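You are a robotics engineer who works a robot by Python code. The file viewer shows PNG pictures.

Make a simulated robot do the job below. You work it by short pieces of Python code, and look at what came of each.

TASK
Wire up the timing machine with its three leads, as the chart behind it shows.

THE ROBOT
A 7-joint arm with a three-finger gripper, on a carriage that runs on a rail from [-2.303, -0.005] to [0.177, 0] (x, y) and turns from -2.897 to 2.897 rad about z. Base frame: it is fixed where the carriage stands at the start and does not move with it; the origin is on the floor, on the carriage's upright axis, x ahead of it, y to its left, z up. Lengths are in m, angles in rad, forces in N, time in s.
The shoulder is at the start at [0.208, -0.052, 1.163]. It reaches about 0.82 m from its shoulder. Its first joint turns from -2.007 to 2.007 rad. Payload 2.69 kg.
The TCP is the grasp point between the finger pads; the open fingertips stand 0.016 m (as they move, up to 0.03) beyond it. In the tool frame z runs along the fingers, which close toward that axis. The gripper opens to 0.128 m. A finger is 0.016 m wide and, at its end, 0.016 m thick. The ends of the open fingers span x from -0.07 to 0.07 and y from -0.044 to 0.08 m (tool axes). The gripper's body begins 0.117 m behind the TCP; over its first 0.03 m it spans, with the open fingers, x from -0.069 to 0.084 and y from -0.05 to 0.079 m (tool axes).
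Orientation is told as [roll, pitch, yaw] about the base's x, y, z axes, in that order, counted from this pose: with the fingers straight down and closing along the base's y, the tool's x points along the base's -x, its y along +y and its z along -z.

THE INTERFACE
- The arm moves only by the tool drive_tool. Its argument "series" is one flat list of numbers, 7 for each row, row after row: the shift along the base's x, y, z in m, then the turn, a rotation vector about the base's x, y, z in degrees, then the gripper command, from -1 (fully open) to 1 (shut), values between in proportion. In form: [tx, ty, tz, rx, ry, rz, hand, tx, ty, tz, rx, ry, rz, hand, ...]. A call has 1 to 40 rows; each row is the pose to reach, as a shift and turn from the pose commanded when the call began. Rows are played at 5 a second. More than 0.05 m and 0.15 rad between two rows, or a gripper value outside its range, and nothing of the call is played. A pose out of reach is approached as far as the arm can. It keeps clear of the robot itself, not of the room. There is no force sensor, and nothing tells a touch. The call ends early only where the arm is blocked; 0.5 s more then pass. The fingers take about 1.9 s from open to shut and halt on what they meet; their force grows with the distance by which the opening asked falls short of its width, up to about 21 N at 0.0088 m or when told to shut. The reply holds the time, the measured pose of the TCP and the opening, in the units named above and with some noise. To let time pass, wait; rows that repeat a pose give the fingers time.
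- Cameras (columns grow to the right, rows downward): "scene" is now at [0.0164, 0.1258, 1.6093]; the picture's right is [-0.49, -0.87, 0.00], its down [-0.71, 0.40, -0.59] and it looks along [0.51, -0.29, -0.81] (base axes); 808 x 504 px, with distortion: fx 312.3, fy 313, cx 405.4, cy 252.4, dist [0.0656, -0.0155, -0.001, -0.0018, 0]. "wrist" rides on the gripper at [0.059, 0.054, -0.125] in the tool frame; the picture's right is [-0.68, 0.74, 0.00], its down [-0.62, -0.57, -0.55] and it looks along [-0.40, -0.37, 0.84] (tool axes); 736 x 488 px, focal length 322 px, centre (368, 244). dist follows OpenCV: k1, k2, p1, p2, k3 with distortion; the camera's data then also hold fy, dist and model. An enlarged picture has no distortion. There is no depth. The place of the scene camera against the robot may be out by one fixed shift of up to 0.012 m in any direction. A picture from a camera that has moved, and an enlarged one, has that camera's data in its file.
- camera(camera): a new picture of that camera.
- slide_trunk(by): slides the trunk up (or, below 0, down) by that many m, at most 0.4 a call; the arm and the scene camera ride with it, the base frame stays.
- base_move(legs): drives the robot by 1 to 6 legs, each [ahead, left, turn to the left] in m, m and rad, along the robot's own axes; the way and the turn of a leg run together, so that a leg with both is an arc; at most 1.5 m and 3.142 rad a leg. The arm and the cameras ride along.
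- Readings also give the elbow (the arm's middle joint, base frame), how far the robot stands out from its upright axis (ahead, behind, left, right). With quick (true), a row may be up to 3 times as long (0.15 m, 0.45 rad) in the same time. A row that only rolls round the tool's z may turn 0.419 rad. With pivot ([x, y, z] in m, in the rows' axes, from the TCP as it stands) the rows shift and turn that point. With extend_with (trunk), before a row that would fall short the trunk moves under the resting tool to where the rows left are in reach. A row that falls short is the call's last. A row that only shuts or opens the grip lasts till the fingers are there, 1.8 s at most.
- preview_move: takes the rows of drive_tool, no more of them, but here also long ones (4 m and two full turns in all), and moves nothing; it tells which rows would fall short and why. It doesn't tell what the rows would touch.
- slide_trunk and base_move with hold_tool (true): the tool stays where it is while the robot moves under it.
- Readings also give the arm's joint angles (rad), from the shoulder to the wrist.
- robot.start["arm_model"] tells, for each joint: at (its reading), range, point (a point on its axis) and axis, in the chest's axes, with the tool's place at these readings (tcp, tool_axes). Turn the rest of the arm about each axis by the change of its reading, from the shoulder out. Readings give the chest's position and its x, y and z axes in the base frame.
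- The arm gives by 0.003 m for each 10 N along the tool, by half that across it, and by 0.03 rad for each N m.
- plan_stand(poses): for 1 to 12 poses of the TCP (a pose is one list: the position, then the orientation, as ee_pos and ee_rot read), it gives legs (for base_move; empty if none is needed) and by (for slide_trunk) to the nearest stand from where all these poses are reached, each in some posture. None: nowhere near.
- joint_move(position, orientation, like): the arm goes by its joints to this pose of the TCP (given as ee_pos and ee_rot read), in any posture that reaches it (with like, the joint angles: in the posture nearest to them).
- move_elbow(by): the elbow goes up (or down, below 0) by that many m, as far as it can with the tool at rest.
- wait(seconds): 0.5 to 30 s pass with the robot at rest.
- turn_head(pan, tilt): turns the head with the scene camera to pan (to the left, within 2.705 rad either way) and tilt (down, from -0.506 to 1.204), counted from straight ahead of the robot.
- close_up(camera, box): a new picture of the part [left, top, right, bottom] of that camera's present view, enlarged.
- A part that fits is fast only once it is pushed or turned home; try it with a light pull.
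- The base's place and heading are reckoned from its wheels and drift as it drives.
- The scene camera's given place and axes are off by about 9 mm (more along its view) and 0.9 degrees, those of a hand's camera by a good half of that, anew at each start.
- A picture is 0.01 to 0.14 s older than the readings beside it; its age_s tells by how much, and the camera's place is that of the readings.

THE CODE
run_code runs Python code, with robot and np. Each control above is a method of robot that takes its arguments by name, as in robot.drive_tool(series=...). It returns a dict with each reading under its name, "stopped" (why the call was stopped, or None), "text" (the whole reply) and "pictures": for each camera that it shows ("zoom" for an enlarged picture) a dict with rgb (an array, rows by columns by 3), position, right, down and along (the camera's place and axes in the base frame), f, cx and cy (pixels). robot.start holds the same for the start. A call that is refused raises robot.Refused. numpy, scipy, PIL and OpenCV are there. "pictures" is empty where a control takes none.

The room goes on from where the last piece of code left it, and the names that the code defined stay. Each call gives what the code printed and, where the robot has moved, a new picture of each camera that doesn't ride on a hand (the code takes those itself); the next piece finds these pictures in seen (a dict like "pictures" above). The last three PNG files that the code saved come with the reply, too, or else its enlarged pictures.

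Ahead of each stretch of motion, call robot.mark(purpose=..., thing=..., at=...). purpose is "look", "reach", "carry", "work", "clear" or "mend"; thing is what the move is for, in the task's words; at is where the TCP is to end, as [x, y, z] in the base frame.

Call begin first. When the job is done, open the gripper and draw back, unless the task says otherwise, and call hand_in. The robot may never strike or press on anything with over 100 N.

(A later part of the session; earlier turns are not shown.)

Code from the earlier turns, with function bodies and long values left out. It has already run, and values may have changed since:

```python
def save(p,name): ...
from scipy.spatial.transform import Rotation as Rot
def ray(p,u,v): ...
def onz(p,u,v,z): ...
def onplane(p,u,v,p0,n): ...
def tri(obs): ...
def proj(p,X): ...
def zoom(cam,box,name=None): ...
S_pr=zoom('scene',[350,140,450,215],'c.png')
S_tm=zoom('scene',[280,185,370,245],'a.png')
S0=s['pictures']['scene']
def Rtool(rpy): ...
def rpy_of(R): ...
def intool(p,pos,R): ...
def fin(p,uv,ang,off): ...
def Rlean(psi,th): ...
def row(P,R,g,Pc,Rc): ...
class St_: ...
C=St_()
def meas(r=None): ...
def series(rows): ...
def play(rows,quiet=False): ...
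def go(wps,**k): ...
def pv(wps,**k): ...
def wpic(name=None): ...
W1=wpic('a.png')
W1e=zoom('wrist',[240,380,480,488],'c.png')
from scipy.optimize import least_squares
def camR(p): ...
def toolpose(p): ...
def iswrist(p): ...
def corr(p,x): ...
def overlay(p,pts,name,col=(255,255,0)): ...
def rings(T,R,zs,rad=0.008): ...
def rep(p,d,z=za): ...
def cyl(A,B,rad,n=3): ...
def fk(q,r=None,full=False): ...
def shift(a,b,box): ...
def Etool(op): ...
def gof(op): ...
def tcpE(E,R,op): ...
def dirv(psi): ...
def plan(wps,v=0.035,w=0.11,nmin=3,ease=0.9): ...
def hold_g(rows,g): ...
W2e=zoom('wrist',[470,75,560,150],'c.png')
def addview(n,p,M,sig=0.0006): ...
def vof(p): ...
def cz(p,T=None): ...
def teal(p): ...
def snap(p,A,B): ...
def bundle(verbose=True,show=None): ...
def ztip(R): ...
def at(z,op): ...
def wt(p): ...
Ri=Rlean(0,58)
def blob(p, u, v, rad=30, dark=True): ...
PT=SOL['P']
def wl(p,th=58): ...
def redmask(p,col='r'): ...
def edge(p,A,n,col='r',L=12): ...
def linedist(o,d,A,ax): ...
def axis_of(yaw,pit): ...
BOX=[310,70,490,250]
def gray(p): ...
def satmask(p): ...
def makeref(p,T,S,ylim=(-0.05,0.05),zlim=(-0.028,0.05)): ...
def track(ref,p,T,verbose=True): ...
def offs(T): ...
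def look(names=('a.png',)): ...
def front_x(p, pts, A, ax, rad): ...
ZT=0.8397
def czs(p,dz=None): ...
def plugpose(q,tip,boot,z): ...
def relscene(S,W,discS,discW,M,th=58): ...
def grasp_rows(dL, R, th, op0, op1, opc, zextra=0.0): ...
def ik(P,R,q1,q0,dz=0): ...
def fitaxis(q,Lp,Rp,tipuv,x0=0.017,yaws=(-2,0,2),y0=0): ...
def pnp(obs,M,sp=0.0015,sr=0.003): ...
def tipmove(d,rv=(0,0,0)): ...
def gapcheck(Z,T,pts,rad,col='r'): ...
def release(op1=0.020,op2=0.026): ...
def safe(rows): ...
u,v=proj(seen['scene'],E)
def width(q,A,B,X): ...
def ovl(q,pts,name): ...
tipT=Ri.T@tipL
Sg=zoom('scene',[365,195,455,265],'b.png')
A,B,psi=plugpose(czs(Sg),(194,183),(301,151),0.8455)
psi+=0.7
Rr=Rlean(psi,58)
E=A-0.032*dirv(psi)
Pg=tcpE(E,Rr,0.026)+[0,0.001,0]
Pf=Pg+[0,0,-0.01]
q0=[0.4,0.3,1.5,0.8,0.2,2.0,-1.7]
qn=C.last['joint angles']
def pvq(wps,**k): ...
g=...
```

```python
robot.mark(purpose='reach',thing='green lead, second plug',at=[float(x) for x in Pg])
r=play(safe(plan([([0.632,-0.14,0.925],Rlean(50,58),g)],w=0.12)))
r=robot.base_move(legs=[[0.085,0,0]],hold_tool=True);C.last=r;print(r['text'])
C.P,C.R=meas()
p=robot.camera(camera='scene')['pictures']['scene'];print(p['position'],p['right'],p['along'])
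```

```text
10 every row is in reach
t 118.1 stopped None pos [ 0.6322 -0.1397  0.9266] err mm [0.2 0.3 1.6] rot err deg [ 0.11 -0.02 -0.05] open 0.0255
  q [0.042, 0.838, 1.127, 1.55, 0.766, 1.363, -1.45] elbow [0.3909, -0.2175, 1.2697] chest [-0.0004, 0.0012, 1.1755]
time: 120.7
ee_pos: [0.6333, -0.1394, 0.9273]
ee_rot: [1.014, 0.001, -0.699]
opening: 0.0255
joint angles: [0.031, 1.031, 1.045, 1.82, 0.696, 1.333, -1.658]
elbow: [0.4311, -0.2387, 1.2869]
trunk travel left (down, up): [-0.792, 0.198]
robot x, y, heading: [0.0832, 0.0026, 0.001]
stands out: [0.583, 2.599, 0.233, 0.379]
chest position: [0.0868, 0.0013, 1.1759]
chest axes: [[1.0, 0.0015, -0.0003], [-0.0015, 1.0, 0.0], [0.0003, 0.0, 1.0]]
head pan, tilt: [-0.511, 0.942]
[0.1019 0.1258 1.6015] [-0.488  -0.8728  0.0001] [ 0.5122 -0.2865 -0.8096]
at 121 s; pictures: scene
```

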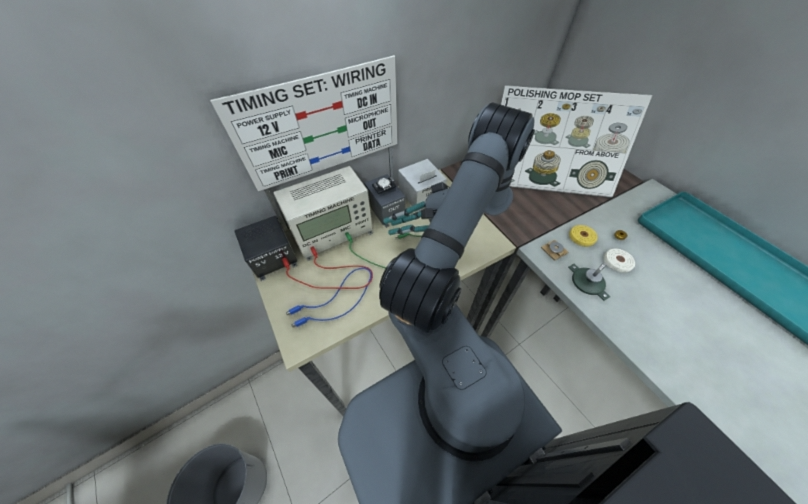

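```python
Sa=zoom('scene',[250,205,410,305],'a.png');Wa=wpic('b.png');M=meas()
def czs(p):
    q=cz(p);q['position']=q['position']+SD[0]+[0,0,C.last['chest position'][2]-SD[2]]
    Rr_=Rot.from_rotvec(SD[1]).as_matrix()
    for k in ('right','down','along'): q[k]=Rr_@q[k]
    return q
SD=[np.array([0.0857,0.0,-0.0072]),np.zeros(3),C.last['chest position'][2]]
for n in ('5V','PH','PRINT','OUT','psL','tmL','psR'): print(n,proj(czs(Sa),PT[n]).round(1),proj(cz(Wa,M),PT[n]).round(1))
Wb=zoom('wrist',[420,100,660,340],'c.png')
```

```text
5V [ 70.6 319.4] [ 346.9 -159. ]
PH [396.6 181.3] [376.3  32.8]
PRINT [563.9 110.5] [395.6 159. ]
OUT [722.2  44.1] [416.9 302.7]
psL [ 64.1 373. ] [ 319.5 -139. ]
tmL [294.4 273.5] [336.3 -16.5]
psR [221.2 305.1] [330.6 -58.2]
at 121 s; pictures: a.png, b.png, c.png
```

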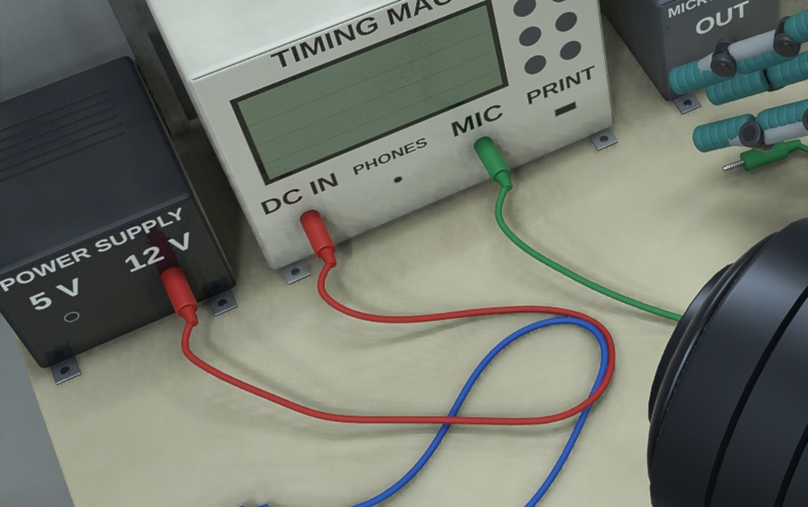

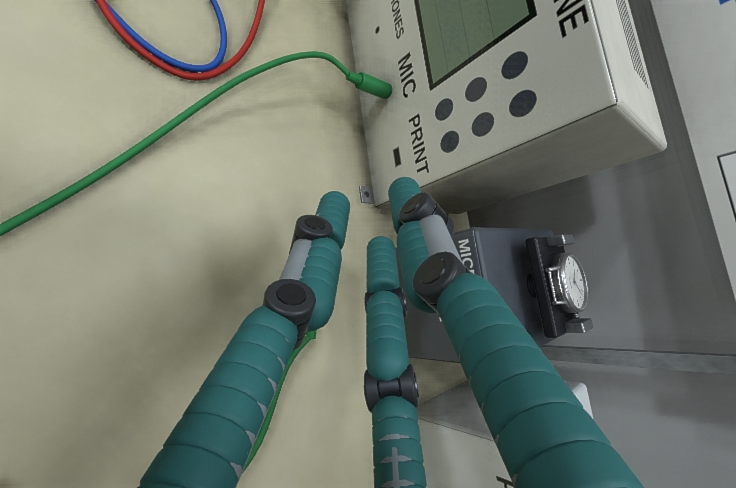

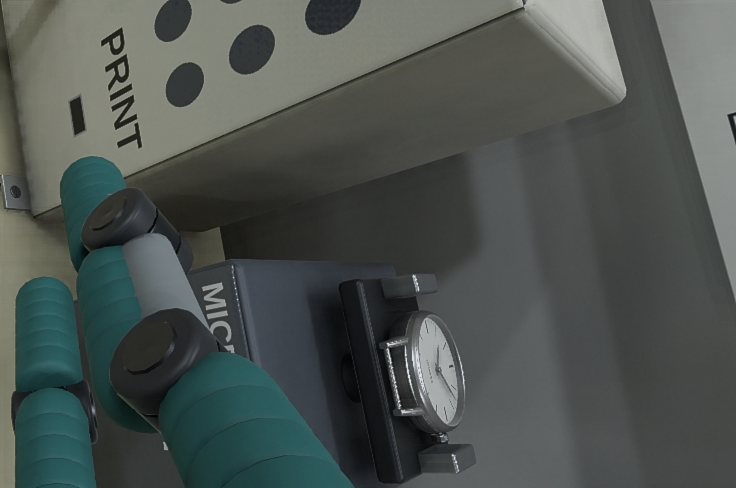

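```python
ob=[('5V',71.5,317),('PH',397.5,179.5),('PRINT',565,109),('psL',65.5,371),('tmL',295.5,271.5),('psR',222,303)]
sd0=SD[0].copy()
def f(x):
    SD[0]=sd0+x[:3];SD[1]=x[3:];q=czs(Sa);return np.r_[np.concatenate([proj(q,PT[n])-[u,v] for n,u,v in ob])/0.6,x[:3]/0.002,x[3:]/0.002]
so=least_squares(f,np.zeros(6),x_scale=0.001);f(so.x);print(so.x*1e3,so.fun.round(1))
PT['tmR']=onz(cz(S_tm),686,266,PT['tmL'][2])
T=pnp([('PRINT',Wb,78,116),('PH',Wa,377.7,30),('tmR',Wb,15,191)],M)
A,B,psi_=plugpose(czs(Sa),(723,169),(803,146),0.8455)
Pc=Pg-(T[0]-M[0])*[1,1,0]-[0,0.001,0];print(Pc)
r=play(safe(plan([(Pc+[0,0,0.022],Rr,g),(Pc,Rr,g,0.015)],w=0.12)));M=meas()
Wg=zoom('wrist',[290,150,450,280],'b.png');u,v=proj(seen['scene'],E);Sg=zoom('scene',[u-28,v-24,u+28,v+20],'c.png')
```

```text
[-0.4722  0.4345 -0.141   0.0694  0.3684  0.8007] [ 0.4  0.4  0.2 -0.1 -0.2 -0.2 -0.5 -0.3 -0.2  0.1  0.3  0.1 -0.2  0.2 -0.1  0.   0.2  0.4]
pnp dev [-0.2591 -1.0673 -1.3481] [-0.1572 -0.04   -0.0043] res [-2.1 -1.3  0.1  0.1  1.2  1.8]
tip [ 0.6451 -0.1358  0.8455] boot [ 0.6363 -0.1873  0.8455] len 0.052229370051509495 psi 80.38805072943772
[ 0.6401 -0.1854  0.8773]
9 every row is in reach
t 122.9 stopped None pos [ 0.6385 -0.1849  0.8765] err mm [-1.552   0.4515 -0.7684] rot err deg [-0.03  0.35 -0.14] open 0.0255
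  q [0.492, 0.326, 1.47, 0.913, 0.103, 1.894, -1.614] elbow [0.479, -0.2852, 1.1706] chest [0.0866, 0.0015, 1.1759]
at 123 s; pictures: scene, b.png, c.png
```

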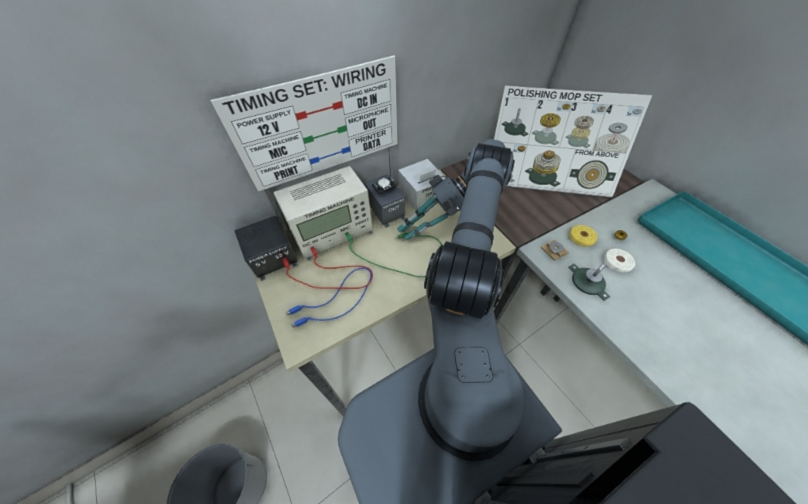

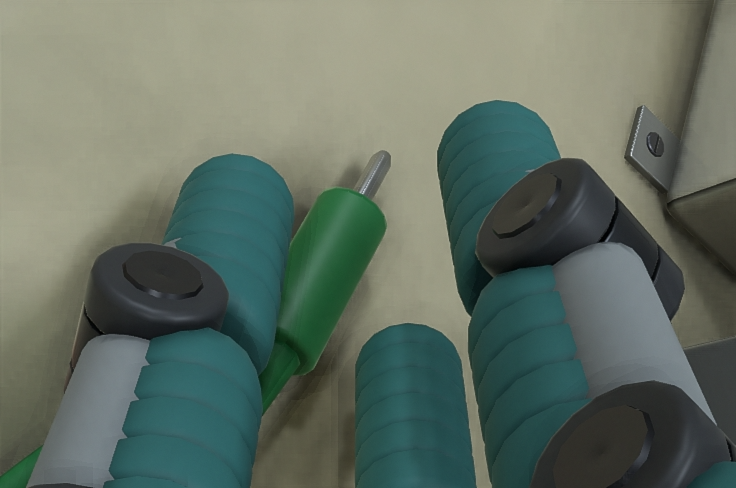

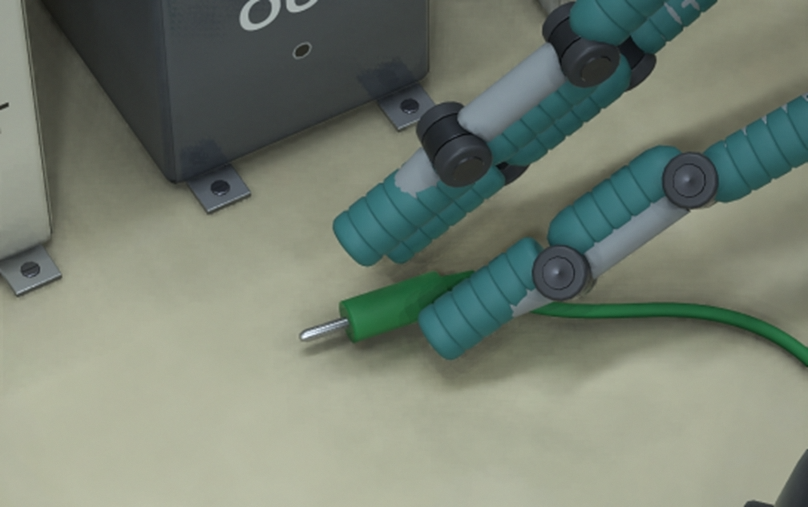

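```python
qs=relscene(Sg,Wg,(560,272),(163,273),M)
tp,e=tri([(wl(Wg),383,158),(qs,304,336)]);print(tp,e,'table-based z',0.8452-M[0][2])
Lp=[edge(Wg,a,(-.87,-.5),'g',7) for a in ((316,203),(308,217),(299,233))];Rp=[edge(Wg,a,(.88,.47),'g',7) for a in ((380,240),(350,297),(320,357))]
q=wl(Wg)
def f(x):
    A=np.array([0.017,x[0],tp[2]]);ax=axis_of(x[1],0);return [1e3*(linedist(*ray(q,*e),A,ax)-0.00585) for e in Lp+Rp]
so=least_squares(f,[0,0],x_scale=0.001);print('y at pinch',so.x[0],'yaw',np.degrees(so.x[1]),so.fun.round(2))
print('scene front',onz(qs,346,323,tp[2]))
```

```text
scene shift mm [ 0.3884 -0.4275  0.1798]
[ 0.049  -0.0007 -0.0303] [0.0001, 0.0001] table-based z -0.031299999999999994
y at pinch -0.0008777014451642112 yaw 0.7995125221559294 [-0.02 -0.03  0.06  0.01 -0.04  0.03]
scene front [ 0.037  -0.0006 -0.0303]
at 123 s; pictures: none, as the robot has not moved
```

```python
Rr=Rlean(psi+0.8,58)
r=play(safe(grasp_rows(np.array([-0.0015,-0.001,-0.0082]),Rr,58,0.026,0.0187,0.0143)))
Wh=zoom('wrist',[290,150,450,280],'a.png');Sh=zoom('scene',[u-28,v-24,u+28,v+20],'b.png');Mh=meas()
assert 0.012<r['opening']<0.0165
tipL=np.array([0.0512,0,-0.0225]);tipT=Ri.T@tipL
tgt=PT['OUT']+[-0.015,0.0,0]-Ri@tipT
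robot.mark(purpose='carry',thing='green lead, second plug to OUT',at=[float(x) for x in tgt])
r=play(safe(plan([(C.P+[0,0.001,0.015],Rr,1.0,0.012),([0.632,-0.178,0.901],Rlean(40,58),1.0),(tgt,Ri,1.0,0.02)],w=0.12)));M=meas()
W=wpic('c.png')
```

```text
6 every row is in reach
t 129.3 stopped None pos [ 0.64   -0.1884  0.8678] err mm [-0.8802 -1.4472 -0.8684] rot err deg [-0.02 -0.06  0.04] open 0.0146
  q [0.529, 0.276, 1.522, 0.824, 0.084, 1.934, -1.616] elbow [0.4823, -0.2882, 1.1546] chest [0.0863, 0.0015, 1.1759]
16 every row is in reach
t 133.6 stopped None pos [ 0.6453 -0.1764  0.8959] err mm [-0.6307 -2.759  -1.6795] rot err deg [ 0.06 -0.16  0.05] open 0.0146
  q [-0.438, 1.55, 1.08, 2.208, 1.749, 1.276, -2.075] elbow [0.4069, -0.1763, 1.279] chest [0.0866, 0.001, 1.1759]
at 134 s; pictures: scene, a.png, b.png, c.png
```

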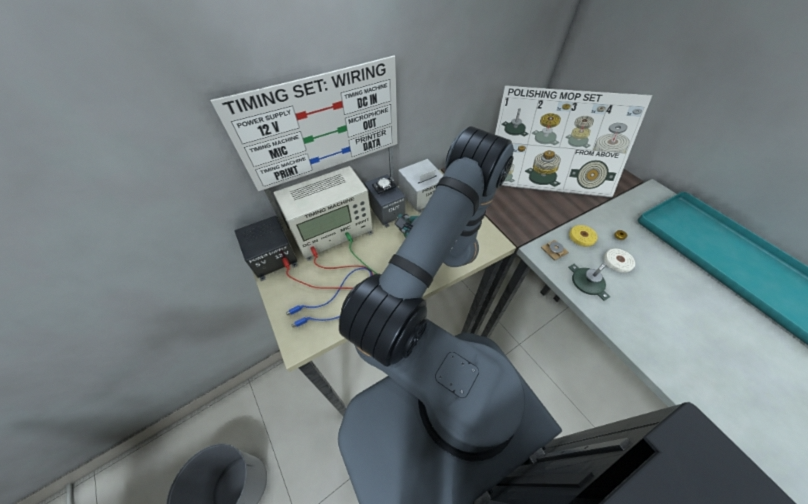

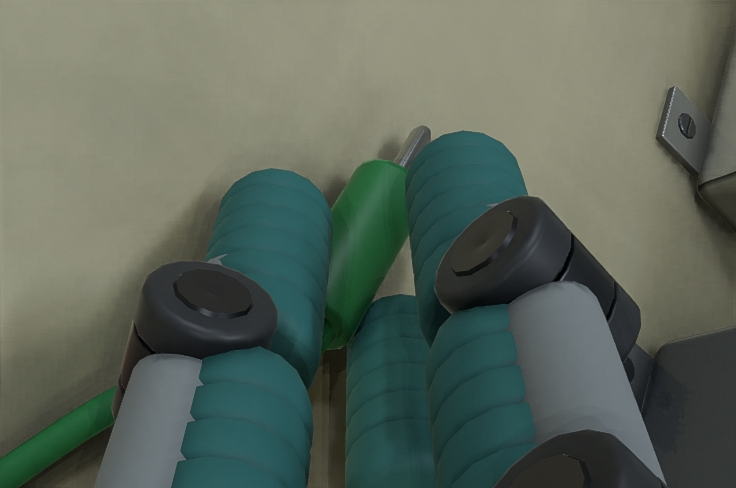

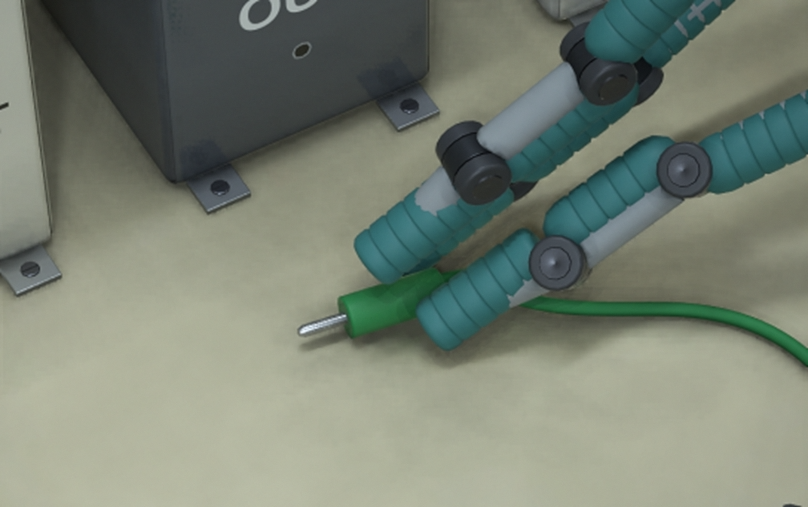

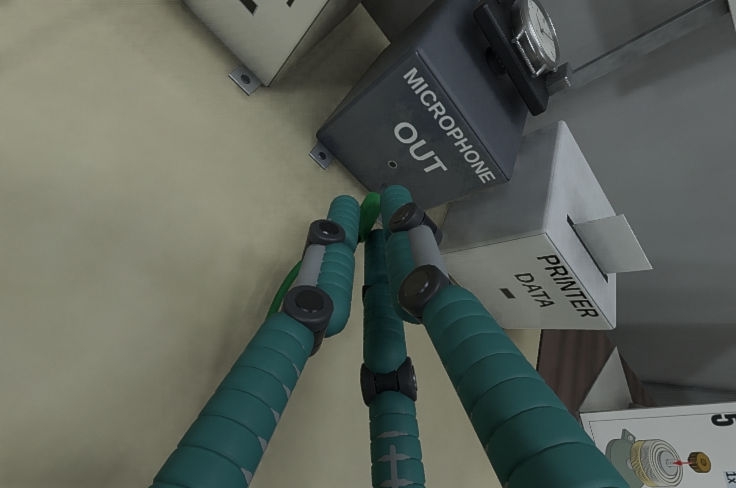

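```python
Wr=zoom('wrist',BOX,'a.png');Wz=zoom('wrist',[355,172,400,222],'b.png');Wq=zoom('wrist',[215,50,555,320],'c.png')
qs=relscene(Sh,Wh,(557,263),(211,289),Mh)
print(tri([(wl(Wh),423,133),(qs,303,330)]))
PT['micL']=onz(cz(S_pr),232,473,PT['micR'][2])
```

```text
scene shift mm [ 0.2574  0.3062 -0.3217]
(array([ 0.0516, -0.001 , -0.0224]), [0.0, 0.0])
at 137 s; pictures: a.png, b.png, c.png
```

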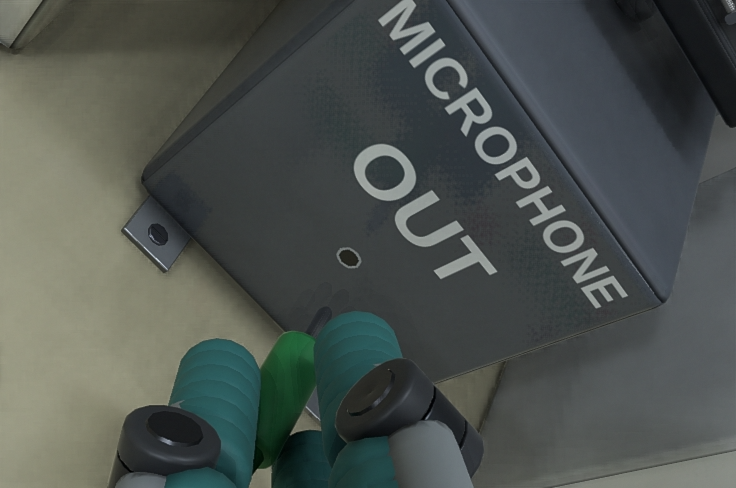

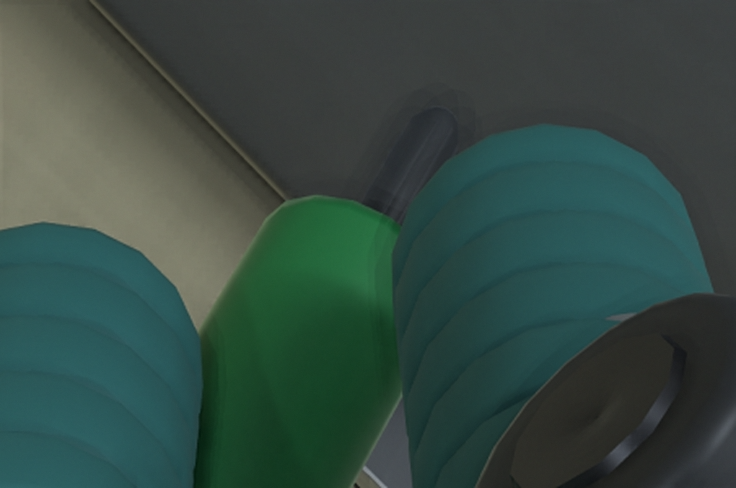

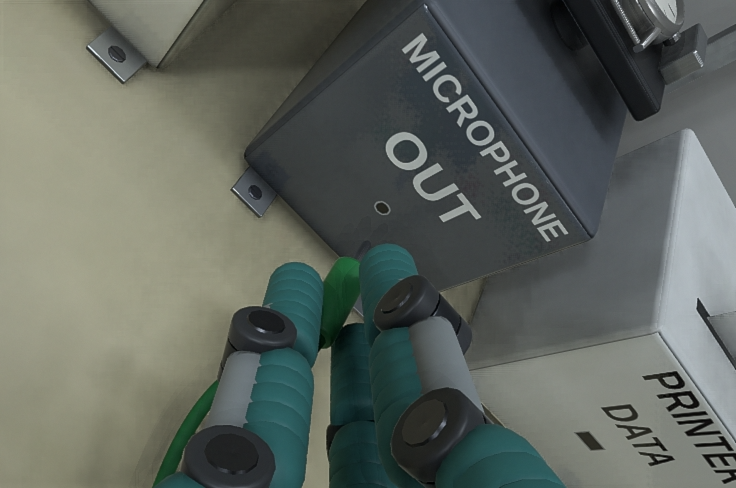

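```python
Lp=[edge(Wz,a,(-.87,-.5),'g') for a in ((210,315),(235,274),(260,231))];Rp=[edge(Wz,a,(.88,.47),'g') for a in ((362,470),(380,436),(397,405))]
fitaxis(wl(Wz),Lp,Rp,(440,122),yaws=(-3,-2,-1,0))
bo=blob(Wr,348,257,18);print(bo)
T=pnp([('OUT',Wr,*bo[:2]),('micL',Wr,158,234),('tmR',Wq,117,53.5),('DATA',Wq,590,441)],M)
S=onplane(cz(Wr,T),*bo[:2],PT['OUT'],[1,0,0]);print(S)
ref=makeref(Wr,T,S,ylim=(-0.035,0.035),zlim=(-0.02,0.045));print(len(ref['X']))
```

```text
yaw -3 z -0.0213 pitch -6.5 rad 0.00584 tip [ 0.0554 -0.002  -0.0257] miss 0.0003
yaw -2 z -0.0213 pitch -4.3 rad 0.00581 tip [ 0.0538 -0.0013 -0.0241] miss 0.0003
yaw -1 z -0.0213 pitch -2.2 rad 0.00579 tip [ 0.0524 -0.0006 -0.0227] miss 0.0003
yaw 0 z -0.0213 pitch 0.0 rad 0.00577 tip [ 0.0511  0.     -0.0213] miss 0.0003
(np.float64(348.4), np.float64(257.6), 216)
pnp dev [ 0.8342  0.6756 -0.7451] [ 0.0051 -0.0263  0.0559] res [-0.8  0.4  0.7  0.1 -0.1 -0.3  0.1 -0.3]
[ 0.7121 -0.1736  0.8752]
34
at 137 s; pictures: none, as the robot has not moved
```

```python
tipL=np.array([0.0519,-0.0005,-0.0224]);tipT=Ri.T@tipL;print(offs(T))
P_,R_=tipmove(offs(T)-[0.002,0,0.0003],(0,-1.2,0.9))
r=play(safe(plan([(P_,R_,1.0)],v=0.005)))
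T,Z=look()
```

```text
[0.014  0.0025 0.0023]
5 every row is in reach
t 140.2 stopped None pos [ 0.6567 -0.1723  0.8966] err mm [-0.7966 -0.3092 -1.9035] rot err deg [ 0.07  0.07 -0.22] open 0.0146
  q [-0.445, 1.527, 1.094, 2.182, 1.752, 1.293, -2.065] elbow [0.4147, -0.1706, 1.2741] chest [0.0866, 0.0012, 1.1759]
track n 32 rms px 0.01788134886584203 dev from reading [ 0.8444 -0.2779 -0.9338] [ 0.0455 -0.0647 -0.027 ]
hole - tip mm [ 2.2287 -1.192   0.8826]
at 141 s; pictures: scene, a.png
```

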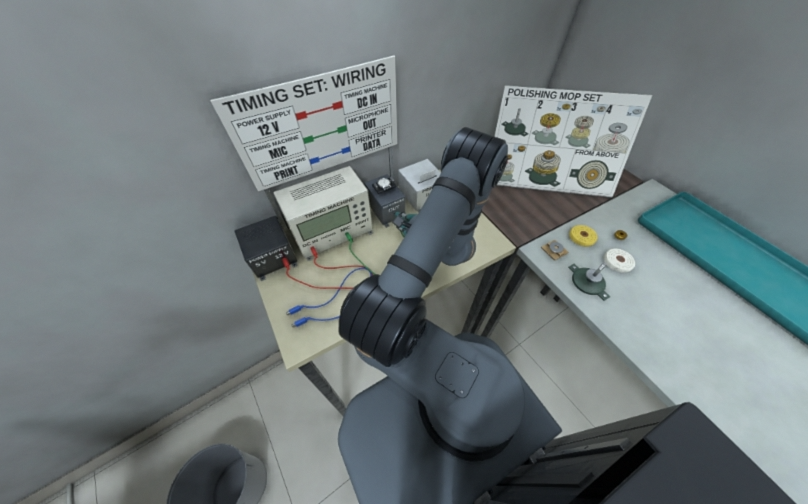

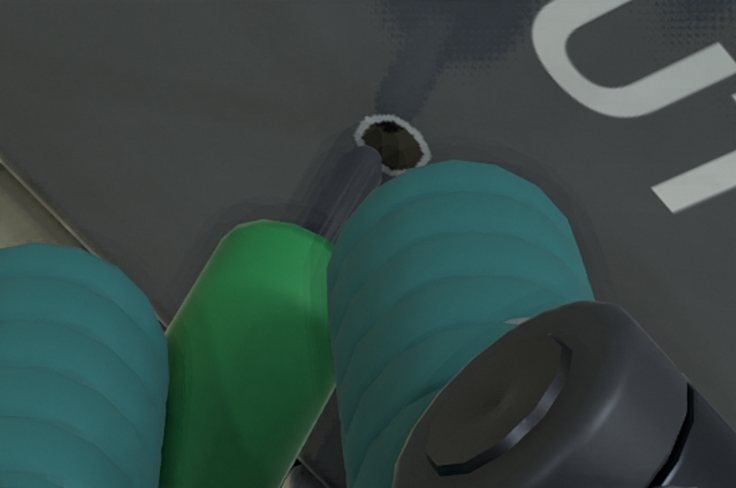

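```python
robot.mark(purpose='work',thing='press green plug into OUT',at=[0.6735,-0.1735,0.8975])
b=C.P+[0,-0.0011,0.0010];R_=C.R
r=play([(b+[0.0003,0,0],R_,1.0),(b+[0.0015,0,0],R_,1.0),(b+[0.004,0,0],R_,1.0),(b+[0.006,0,0],R_,1.0),(b+[0.007,0,0],R_,1.0)])
T,Z=look()
```

```text
t 142.1 stopped None pos [ 0.6618 -0.1734  0.8975] err mm [-2.6966 -0.3092 -2.0035] rot err deg [ 0.06  0.24 -0.17] open 0.0146
  q [-0.44, 1.504, 1.087, 2.168, 1.765, 1.279, -2.039] elbow [0.4199, -0.1707, 1.2774] chest [0.0863, 0.0014, 1.1759]
track n 33 rms px 0.025552796206227413 dev from reading [ 1.5049 -0.546  -0.3861] [ 0.1108 -0.0633 -0.0537]
hole - tip mm [-3.467   0.1242 -0.4071]
at 143 s; pictures: scene, a.png
```

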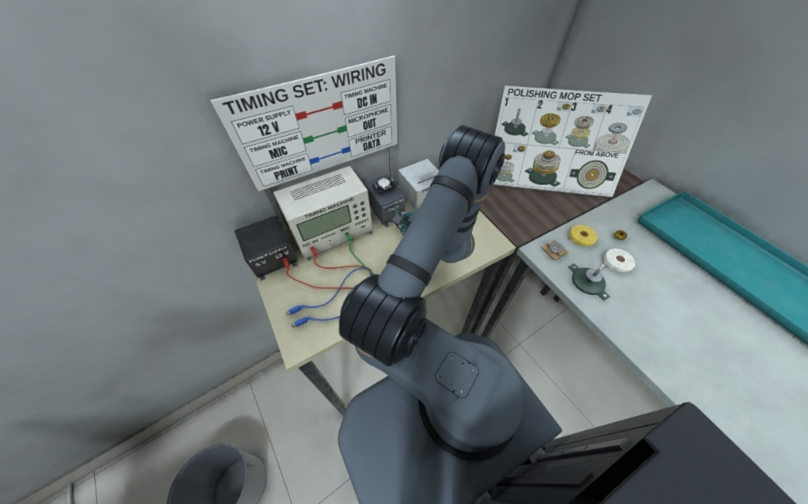

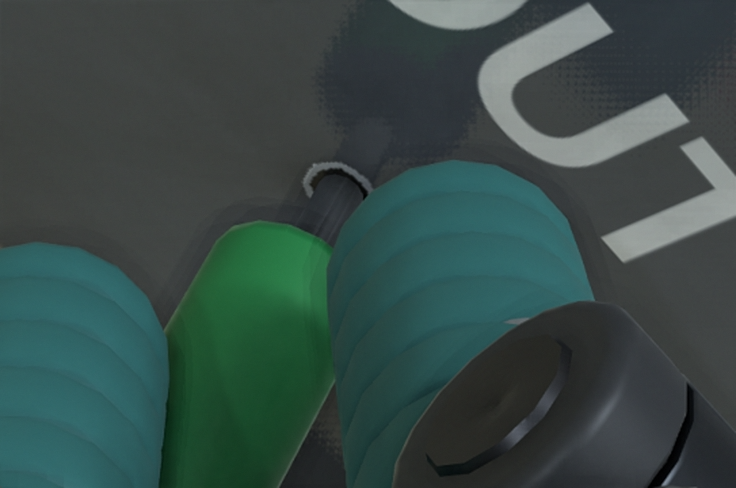

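```python
b=C.P.copy()
r=play([(b+[0.002,0,0.0],R_,1.0),(b+[0.006,0,0.0001],R_,1.0),(b+[0.010,0,0.0002],R_,1.0),(b+[0.014,0,0.0003],R_,1.0),(b+[0.0158,0,0.0003],R_,1.0)])
T,Z=look();print('panel in L',(Ri@T[1].T@(ref['S']-T[0])))
gapcheck(Z,T,[(262,225),(290,229),(315,241)],0.0058,'g')
o=offs(T)[0]
if o<-0.0132:
    neutral=0.6575+0.0022-o;b=C.P.copy();d=neutral-0.002-b[0];print('pull',d)
    robot.mark(purpose='work',thing='light pull on green plug in OUT',at=[0.672,-0.1735,0.8975])
    r=play([(b+[d*0.5,0,-0.0002],R_,1.0),(b+[d*0.85,0,-0.0003],R_,1.0),(b+[d,0,-0.0003],R_,1.0)])
    T,Z=look(('b.png',));gapcheck(Z,T,[(262,225),(290,229),(315,241)],0.0058,'g')
Sb=zoom('scene',[275,290,335,338],'c.png')
```

```text
t 145.9 stopped None pos [ 0.6729 -0.1742  0.8985] err mm [-7.3966 -1.1092 -1.3035] rot err deg [ 0.29  0.76 -0.39] open 0.0146
  q [-0.436, 1.459, 1.079, 2.147, 1.805, 1.25, -1.997] elbow [0.4281, -0.1642, 1.2825] chest [0.0838, -0.0001, 1.1759]
track n 29 rms px 0.0181595395804095 dev from reading [ 0.8577  0.1442 -0.6392] [-0.0309  0.0158  0.0263]
hole - tip mm [-13.6935   0.3367  -0.6102]
panel in L [ 0.0382 -0.     -0.0229]
gap mm [-0.1261 -0.2877 -0.3808]
pull -0.008903046053732933
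t 147.1 stopped None pos [ 0.6727 -0.174   0.8981] err mm [ 1.3065 -0.9092 -1.4035] rot err deg [ 0.01  0.07 -0.34] open 0.0146
  q [-0.442, 1.478, 1.087, 2.149, 1.789, 1.272, -2.018] elbow [0.4246, -0.1636, 1.2746] chest [0.0864, 0.0001, 1.1747]
track n 29 rms px 0.022230927073337625 dev from reading [ 0.8939  0.0687 -0.7163] [ 0.0389 -0.0332  0.0406]
hole - tip mm [-13.8093   0.2282  -0.8066]
gap mm [-0.2242 -0.3694 -0.4565]
at 148 s; pictures: scene, a.png, b.png, c.png
```

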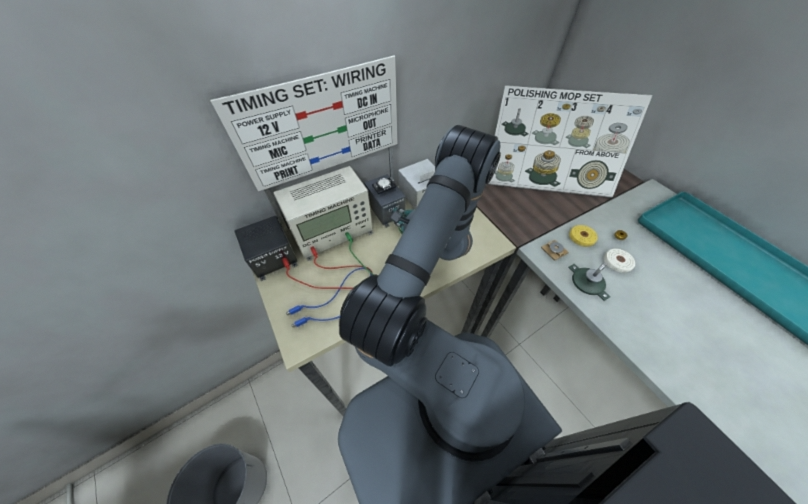

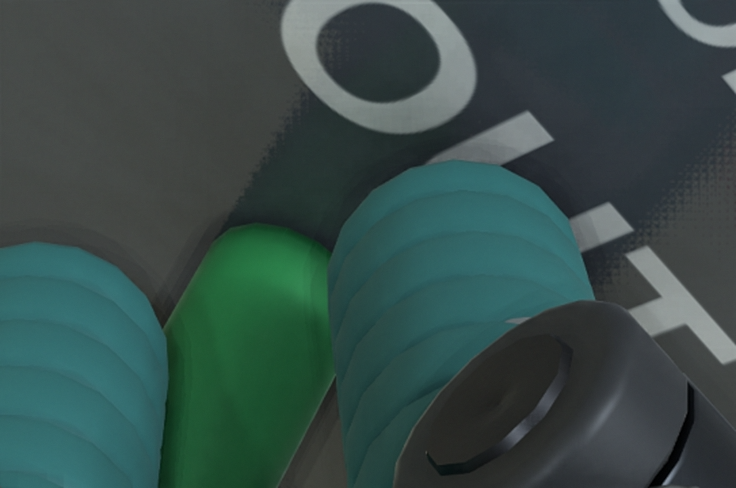

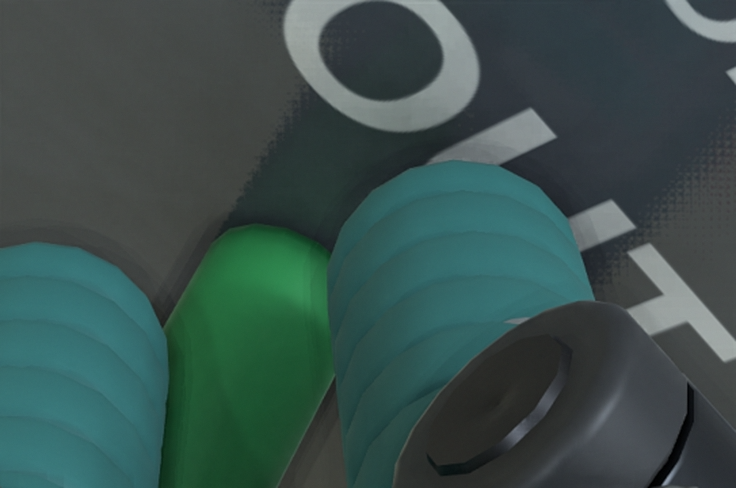

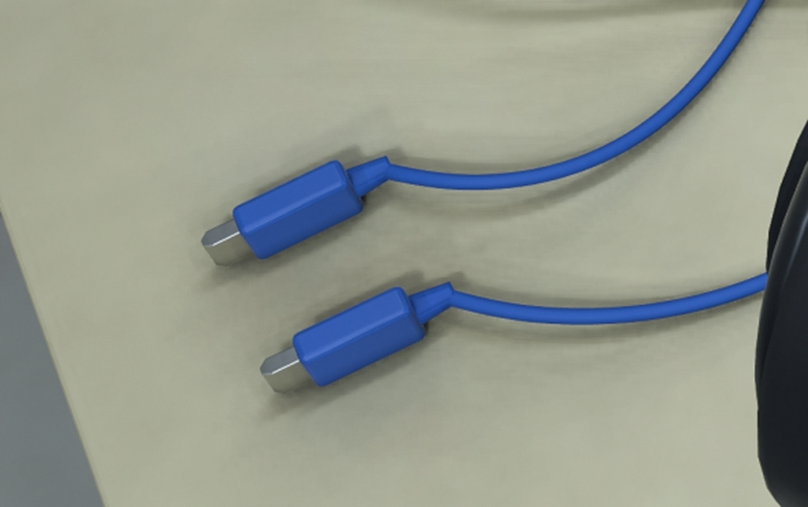

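```python
def boxpts(Cn,psi,L,W,Tk,roll=0,n=8):
    # Cn: centre of the body's front face; W wide axis (level at roll 0), Tk thin axis
    Rb=Rot.from_euler('xz',[roll,psi],degrees=True).as_matrix();out=[]
    c=[np.array([a,b*W/2,d*Tk/2]) for a in (0,-L) for b in(-1,1) for d in(-1,1)]
    for i in range(8):
        for j in range(i+1,8):
            if np.sum(np.abs(c[i]-c[j])>1e-9)==1: out+=[Cn+Rb@(c[i]+(c[j]-c[i])*t) for t in np.linspace(0,1,n)]
    return out
q=czs(Sb);zb=0.8482
A1,B1,ps1=plugpose(q,(207,251),(389,167),zb);A2,B2,ps2=plugpose(q,(266,378),(452,293),zb)
pts=[]
for A,ps in ((A1,ps1),(A2,ps2)): pts+=boxpts(A-0.009*dirv(ps),ps,0.028,0.017,0.0095,90)+boxpts(A,ps,0.009,0.012,0.0045,90,4)
ovl(q,pts,'a.png');ovl(cz(W2e),pts,'b.png')
p=cz(W1e);cs=[onplane(p,*uv,PT['PRINT'],[1,0,0]) for uv in ((675,310),(696,315),(671,367),(650,360))];print((np.array(cs)-PT['PRINT'])*1e3)
```

```text
tip [0.5624 0.2272 0.8482] boot [0.5619 0.1807 0.8482] len 0.04650304677033072 psi 89.38782676958685
tip [0.5231 0.2251 0.8482] boot [0.5217 0.1787 0.8482] len 0.046376918443761815 psi 88.33068900799657
[[ 0.      6.6368 -2.656 ]
 [ 0.      6.9226  2.9542]
 [ 0.     -6.5797  3.0199]
 [ 0.     -6.6514 -2.6119]]
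at 148 s; pictures: a.png, b.png
```

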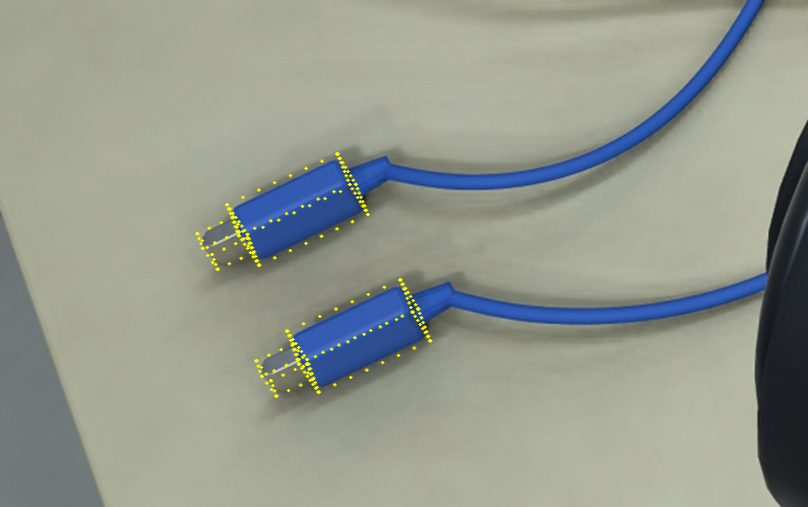

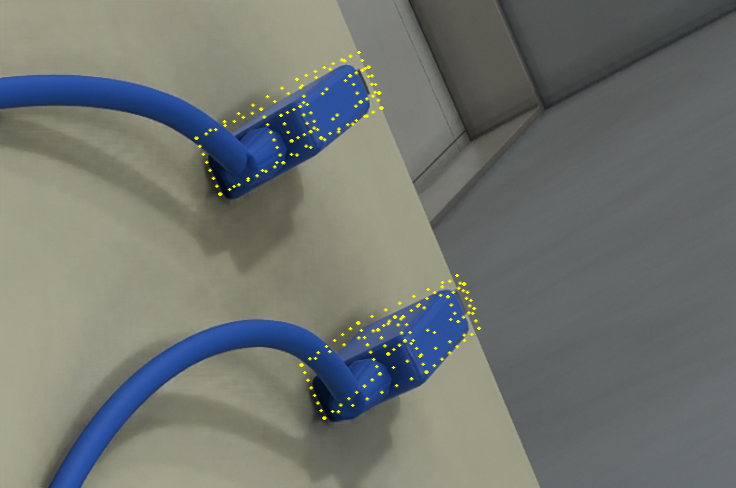

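```python
robot.mark(purpose='clear',thing='green plug in OUT',at=[0.647,-0.175,0.926])
r=play(safe(release()))
Wc=zoom('wrist',[300,90,500,290],'a.png')
psi=88.5;Rr=Rlean(psi,64);OPB=0.0325;g=gof(OPB)
left=dirv(psi+90)
E=A2-0.023*dirv(psi)+0.0047*left;E[2]=ZT+0.0155
Pg=tcpE(E,Rr,OPB);print(Pg)
robot.mark(purpose='reach',thing='blue lead, first plug',at=[float(x) for x in Pg])
rows=plan([([0.585,-0.06,0.945],Rlean(35,60),g),([0.53,0.11,0.935],Rlean(78,63),g),(Pg+[0,0,0.022],Rr,g),(Pg,Rr,g,0.012)],w=0.12)
print(len(rows),robot.preview_move(series=series(rows))['text'])
Rb=Rlean(0,64)
for n in ('PRINT','DATA'):
    for q1 in (-1.4,-1.1,-0.8,-0.3):
        q,e=ik(PT[n]-[0.065,0,-0.02],Rb,q1,C.last['joint angles']);print(n,q.round(2),round(e,4))
```

```text
4 every row is in reach
t 149.9 stopped None pos [ 0.6485 -0.1751  0.9284] err mm [ 1.1065 -0.0092  0.8965] rot err deg [ 0.07  0.01 -0.34] open 0.0255
  q [-0.431, 1.55, 0.976, 2.257, 1.709, 1.265, -2.016] elbow [0.3999, -0.1658, 1.3082] chest [0.086, 0.0003, 1.1747]
[0.5172 0.1814 0.8788]
18 every row is in reach
PRINT [-1.4   2.18  1.18  1.97  1.99  1.32 -1.95] 0.0
PRINT [-1.1   1.96  1.17  2.15  1.92  1.47 -2.14] 0.0
PRINT [-0.8   1.7   1.19  2.33  1.85  1.64 -2.36] 0.0
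PRINT [-0.3   1.14  1.33  2.59  1.7   2.06 -2.82] 0.0
DATA [-1.4   2.52  1.75  0.27  0.99  1.14 -0.57] 0.0134
DATA [-1.1   2.3   1.56  0.72  1.1   1.18 -0.9 ] 0.0
DATA [-0.8   2.05  1.39  1.15  1.22  1.2  -1.22] 0.0
DATA [-0.3   1.6   1.24  1.66  1.37  1.25 -1.65] 0.0
at 150 s; pictures: scene, a.png
```

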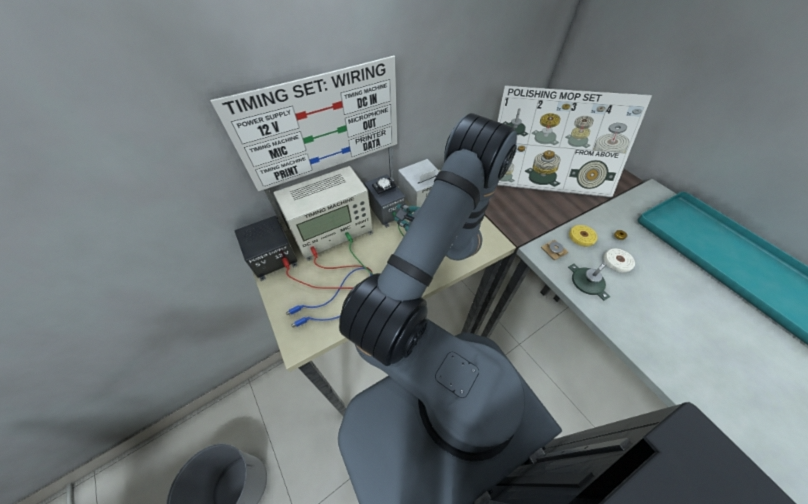

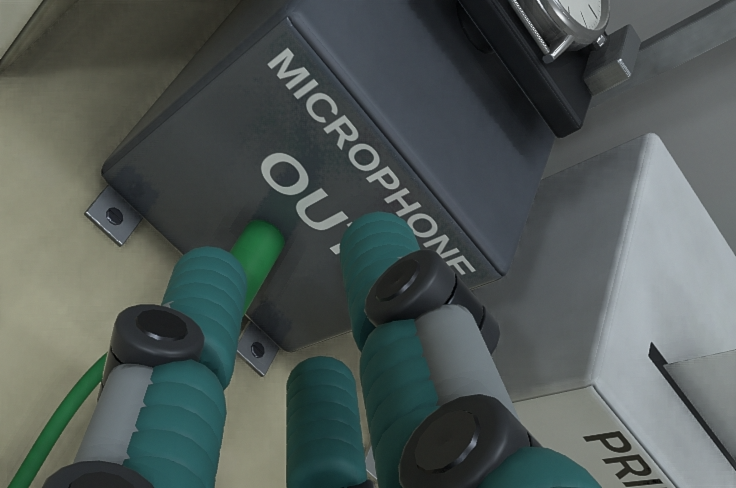

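```python
r=play(rows);M=meas()
Wg=zoom('wrist',[270,140,470,300],'b.png');u,v=proj(seen['scene'],E);SBOX=[u-30,v-26,u+34,v+22];Sg=zoom('scene',SBOX,'c.png')
```

```text
t 153.8 stopped None pos [0.5163 0.1814 0.8779] err mm [-0.9251 -0.0053 -0.9268] rot err deg [ 0.12  0.11 -0.28] open 0.0318
  q [-0.538, 1.127, 1.239, 2.089, 0.77, 1.208, -2.087] elbow [0.5142, -0.0747, 1.2345] chest [0.0859, 0.0003, 1.1747]
at 154 s; pictures: scene, b.png, c.png
```

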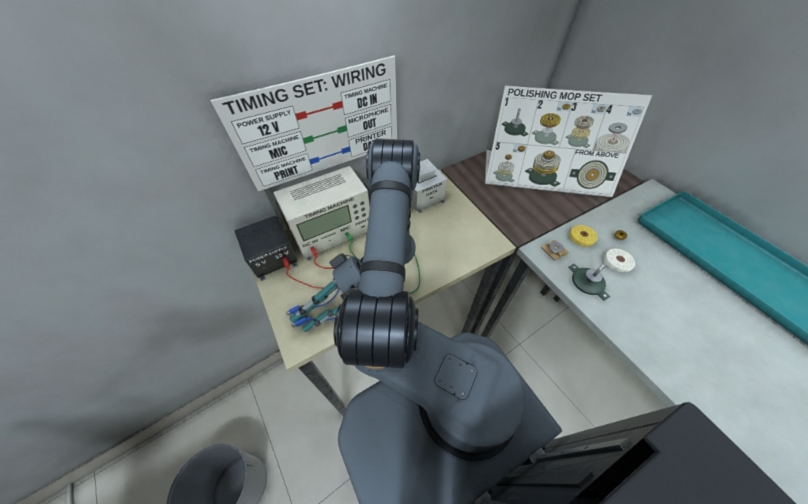

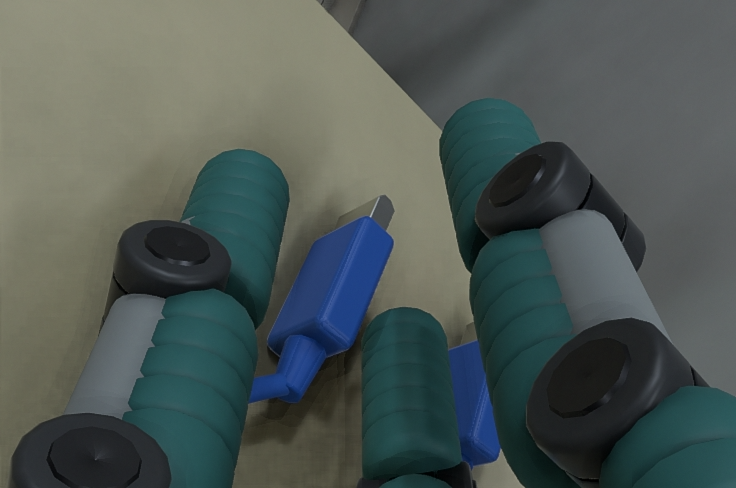

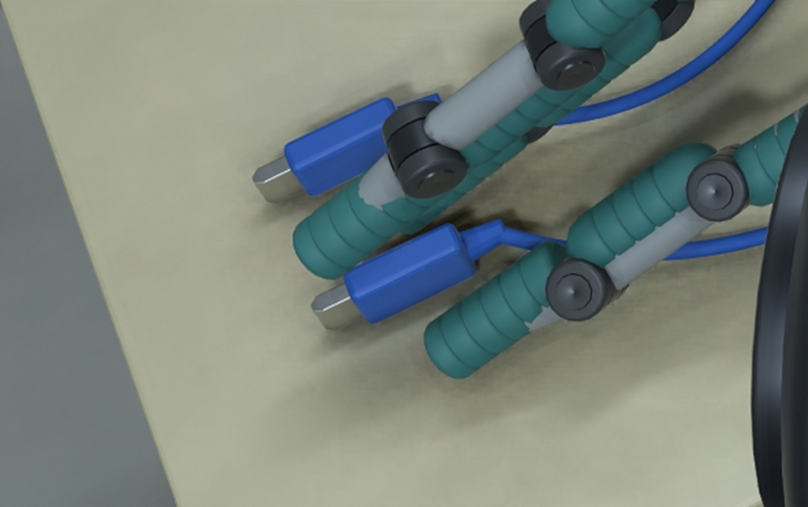

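```python
qs=relscene(Sg,Wg,(577,291),(178,245),M,64);qw=wl(Wg,64)
print('boot end',tri([(qw,290,392),(qs,501,231)]));print('rear top-left corner',tri([(qw,322,318),(qs,457,242)]));print('tip top',tri([(qw,387,203),(qs,315,309)]))
print('E in L',Rb@Etool(0.0318),'table',ZT-M[0][2])
bt=tri([(qw,290,392),(qs,501,231)])[0]
pts=boxpts(bt+[0.0375,0,0],0,0.028,0.016,0.008,90)+boxpts(bt+[0.0465,0,0],0,0.009,0.012,0.0045,90,4)
ovl(qw,pts,'a.png');ovl(qs,pts,'b.png')
```

```text
scene shift mm [ 2.2222 -0.7006  0.4906]
boot end (array([ 0.0003, -0.008 , -0.0316]), [0.0002, 0.0002])
rear top-left corner (array([ 0.0097, -0.0033, -0.0213]), [0.0009, 0.0009])
tip top (array([ 0.0456, -0.0066, -0.0262]), [0.0002, 0.0002])
E in L [ 0.0208  0.     -0.0235] table -0.03820000000000001
at 154 s; pictures: a.png, b.png
```

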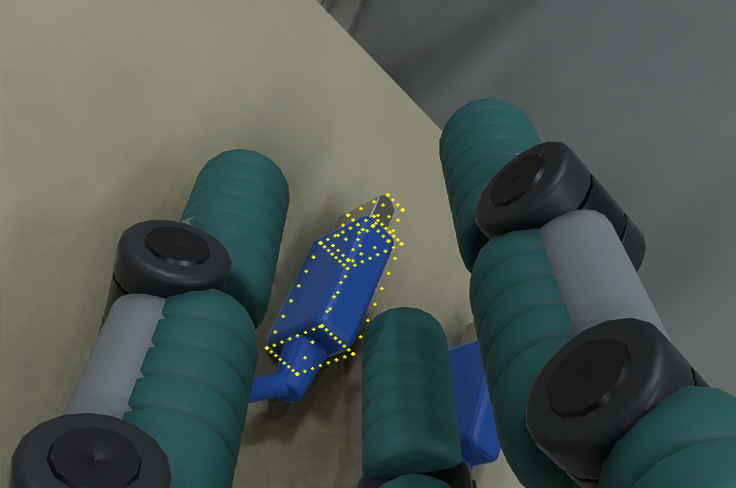

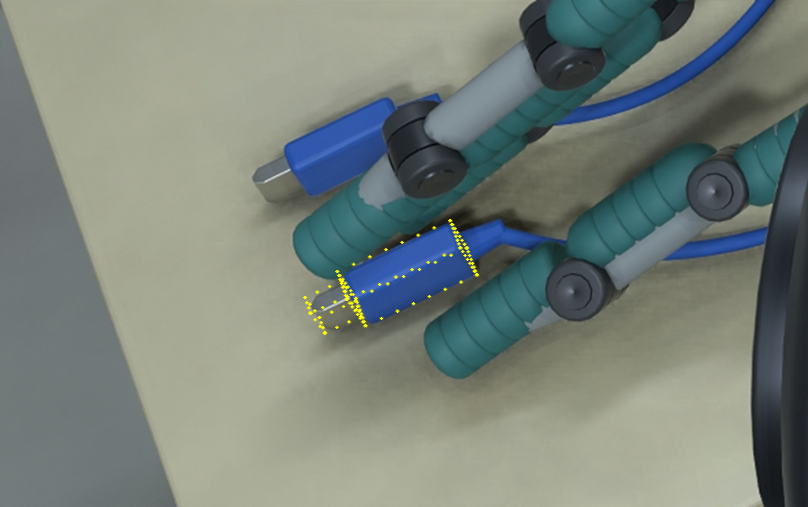

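```python
fw=dirv(psi);b=C.P.copy()
robot.mark(purpose='work',thing='lay blue plug flat',at=[float(x) for x in b+0.003*fw+0.0145*left+[0,0,0.002]])
def tiprows(b,gap,sg=1,fwd=0.003,dz=-0.001):
    return [(b+fwd*fw+sg*d*left+[0,0,dz+z],C.R,C.g) for d,z in ((max(gap-0.0015,0.0005),0),(gap+0.002,0.0005),(gap+0.006,0.0017),(gap+0.010,0.0027),(gap+0.012,0.003))]
r=play(safe(tiprows(b,0.0023)));M=meas()
Wg=zoom('wrist',[270,140,470,300],'b.png');Sg=zoom('scene',SBOX,'c.png')
```

```text
5 every row is in reach
t 155.1 stopped None pos [0.5014 0.1846 0.8796] err mm [-1.6085 -0.1786 -1.2268] rot err deg [ 0.12  0.05 -0.51] open 0.0318
  q [-0.559, 1.171, 1.232, 2.145, 0.785, 1.175, -2.126] elbow [0.5125, -0.0813, 1.2366] chest [0.0859, 0.0003, 1.1747]
at 155 s; pictures: scene, b.png, c.png
```

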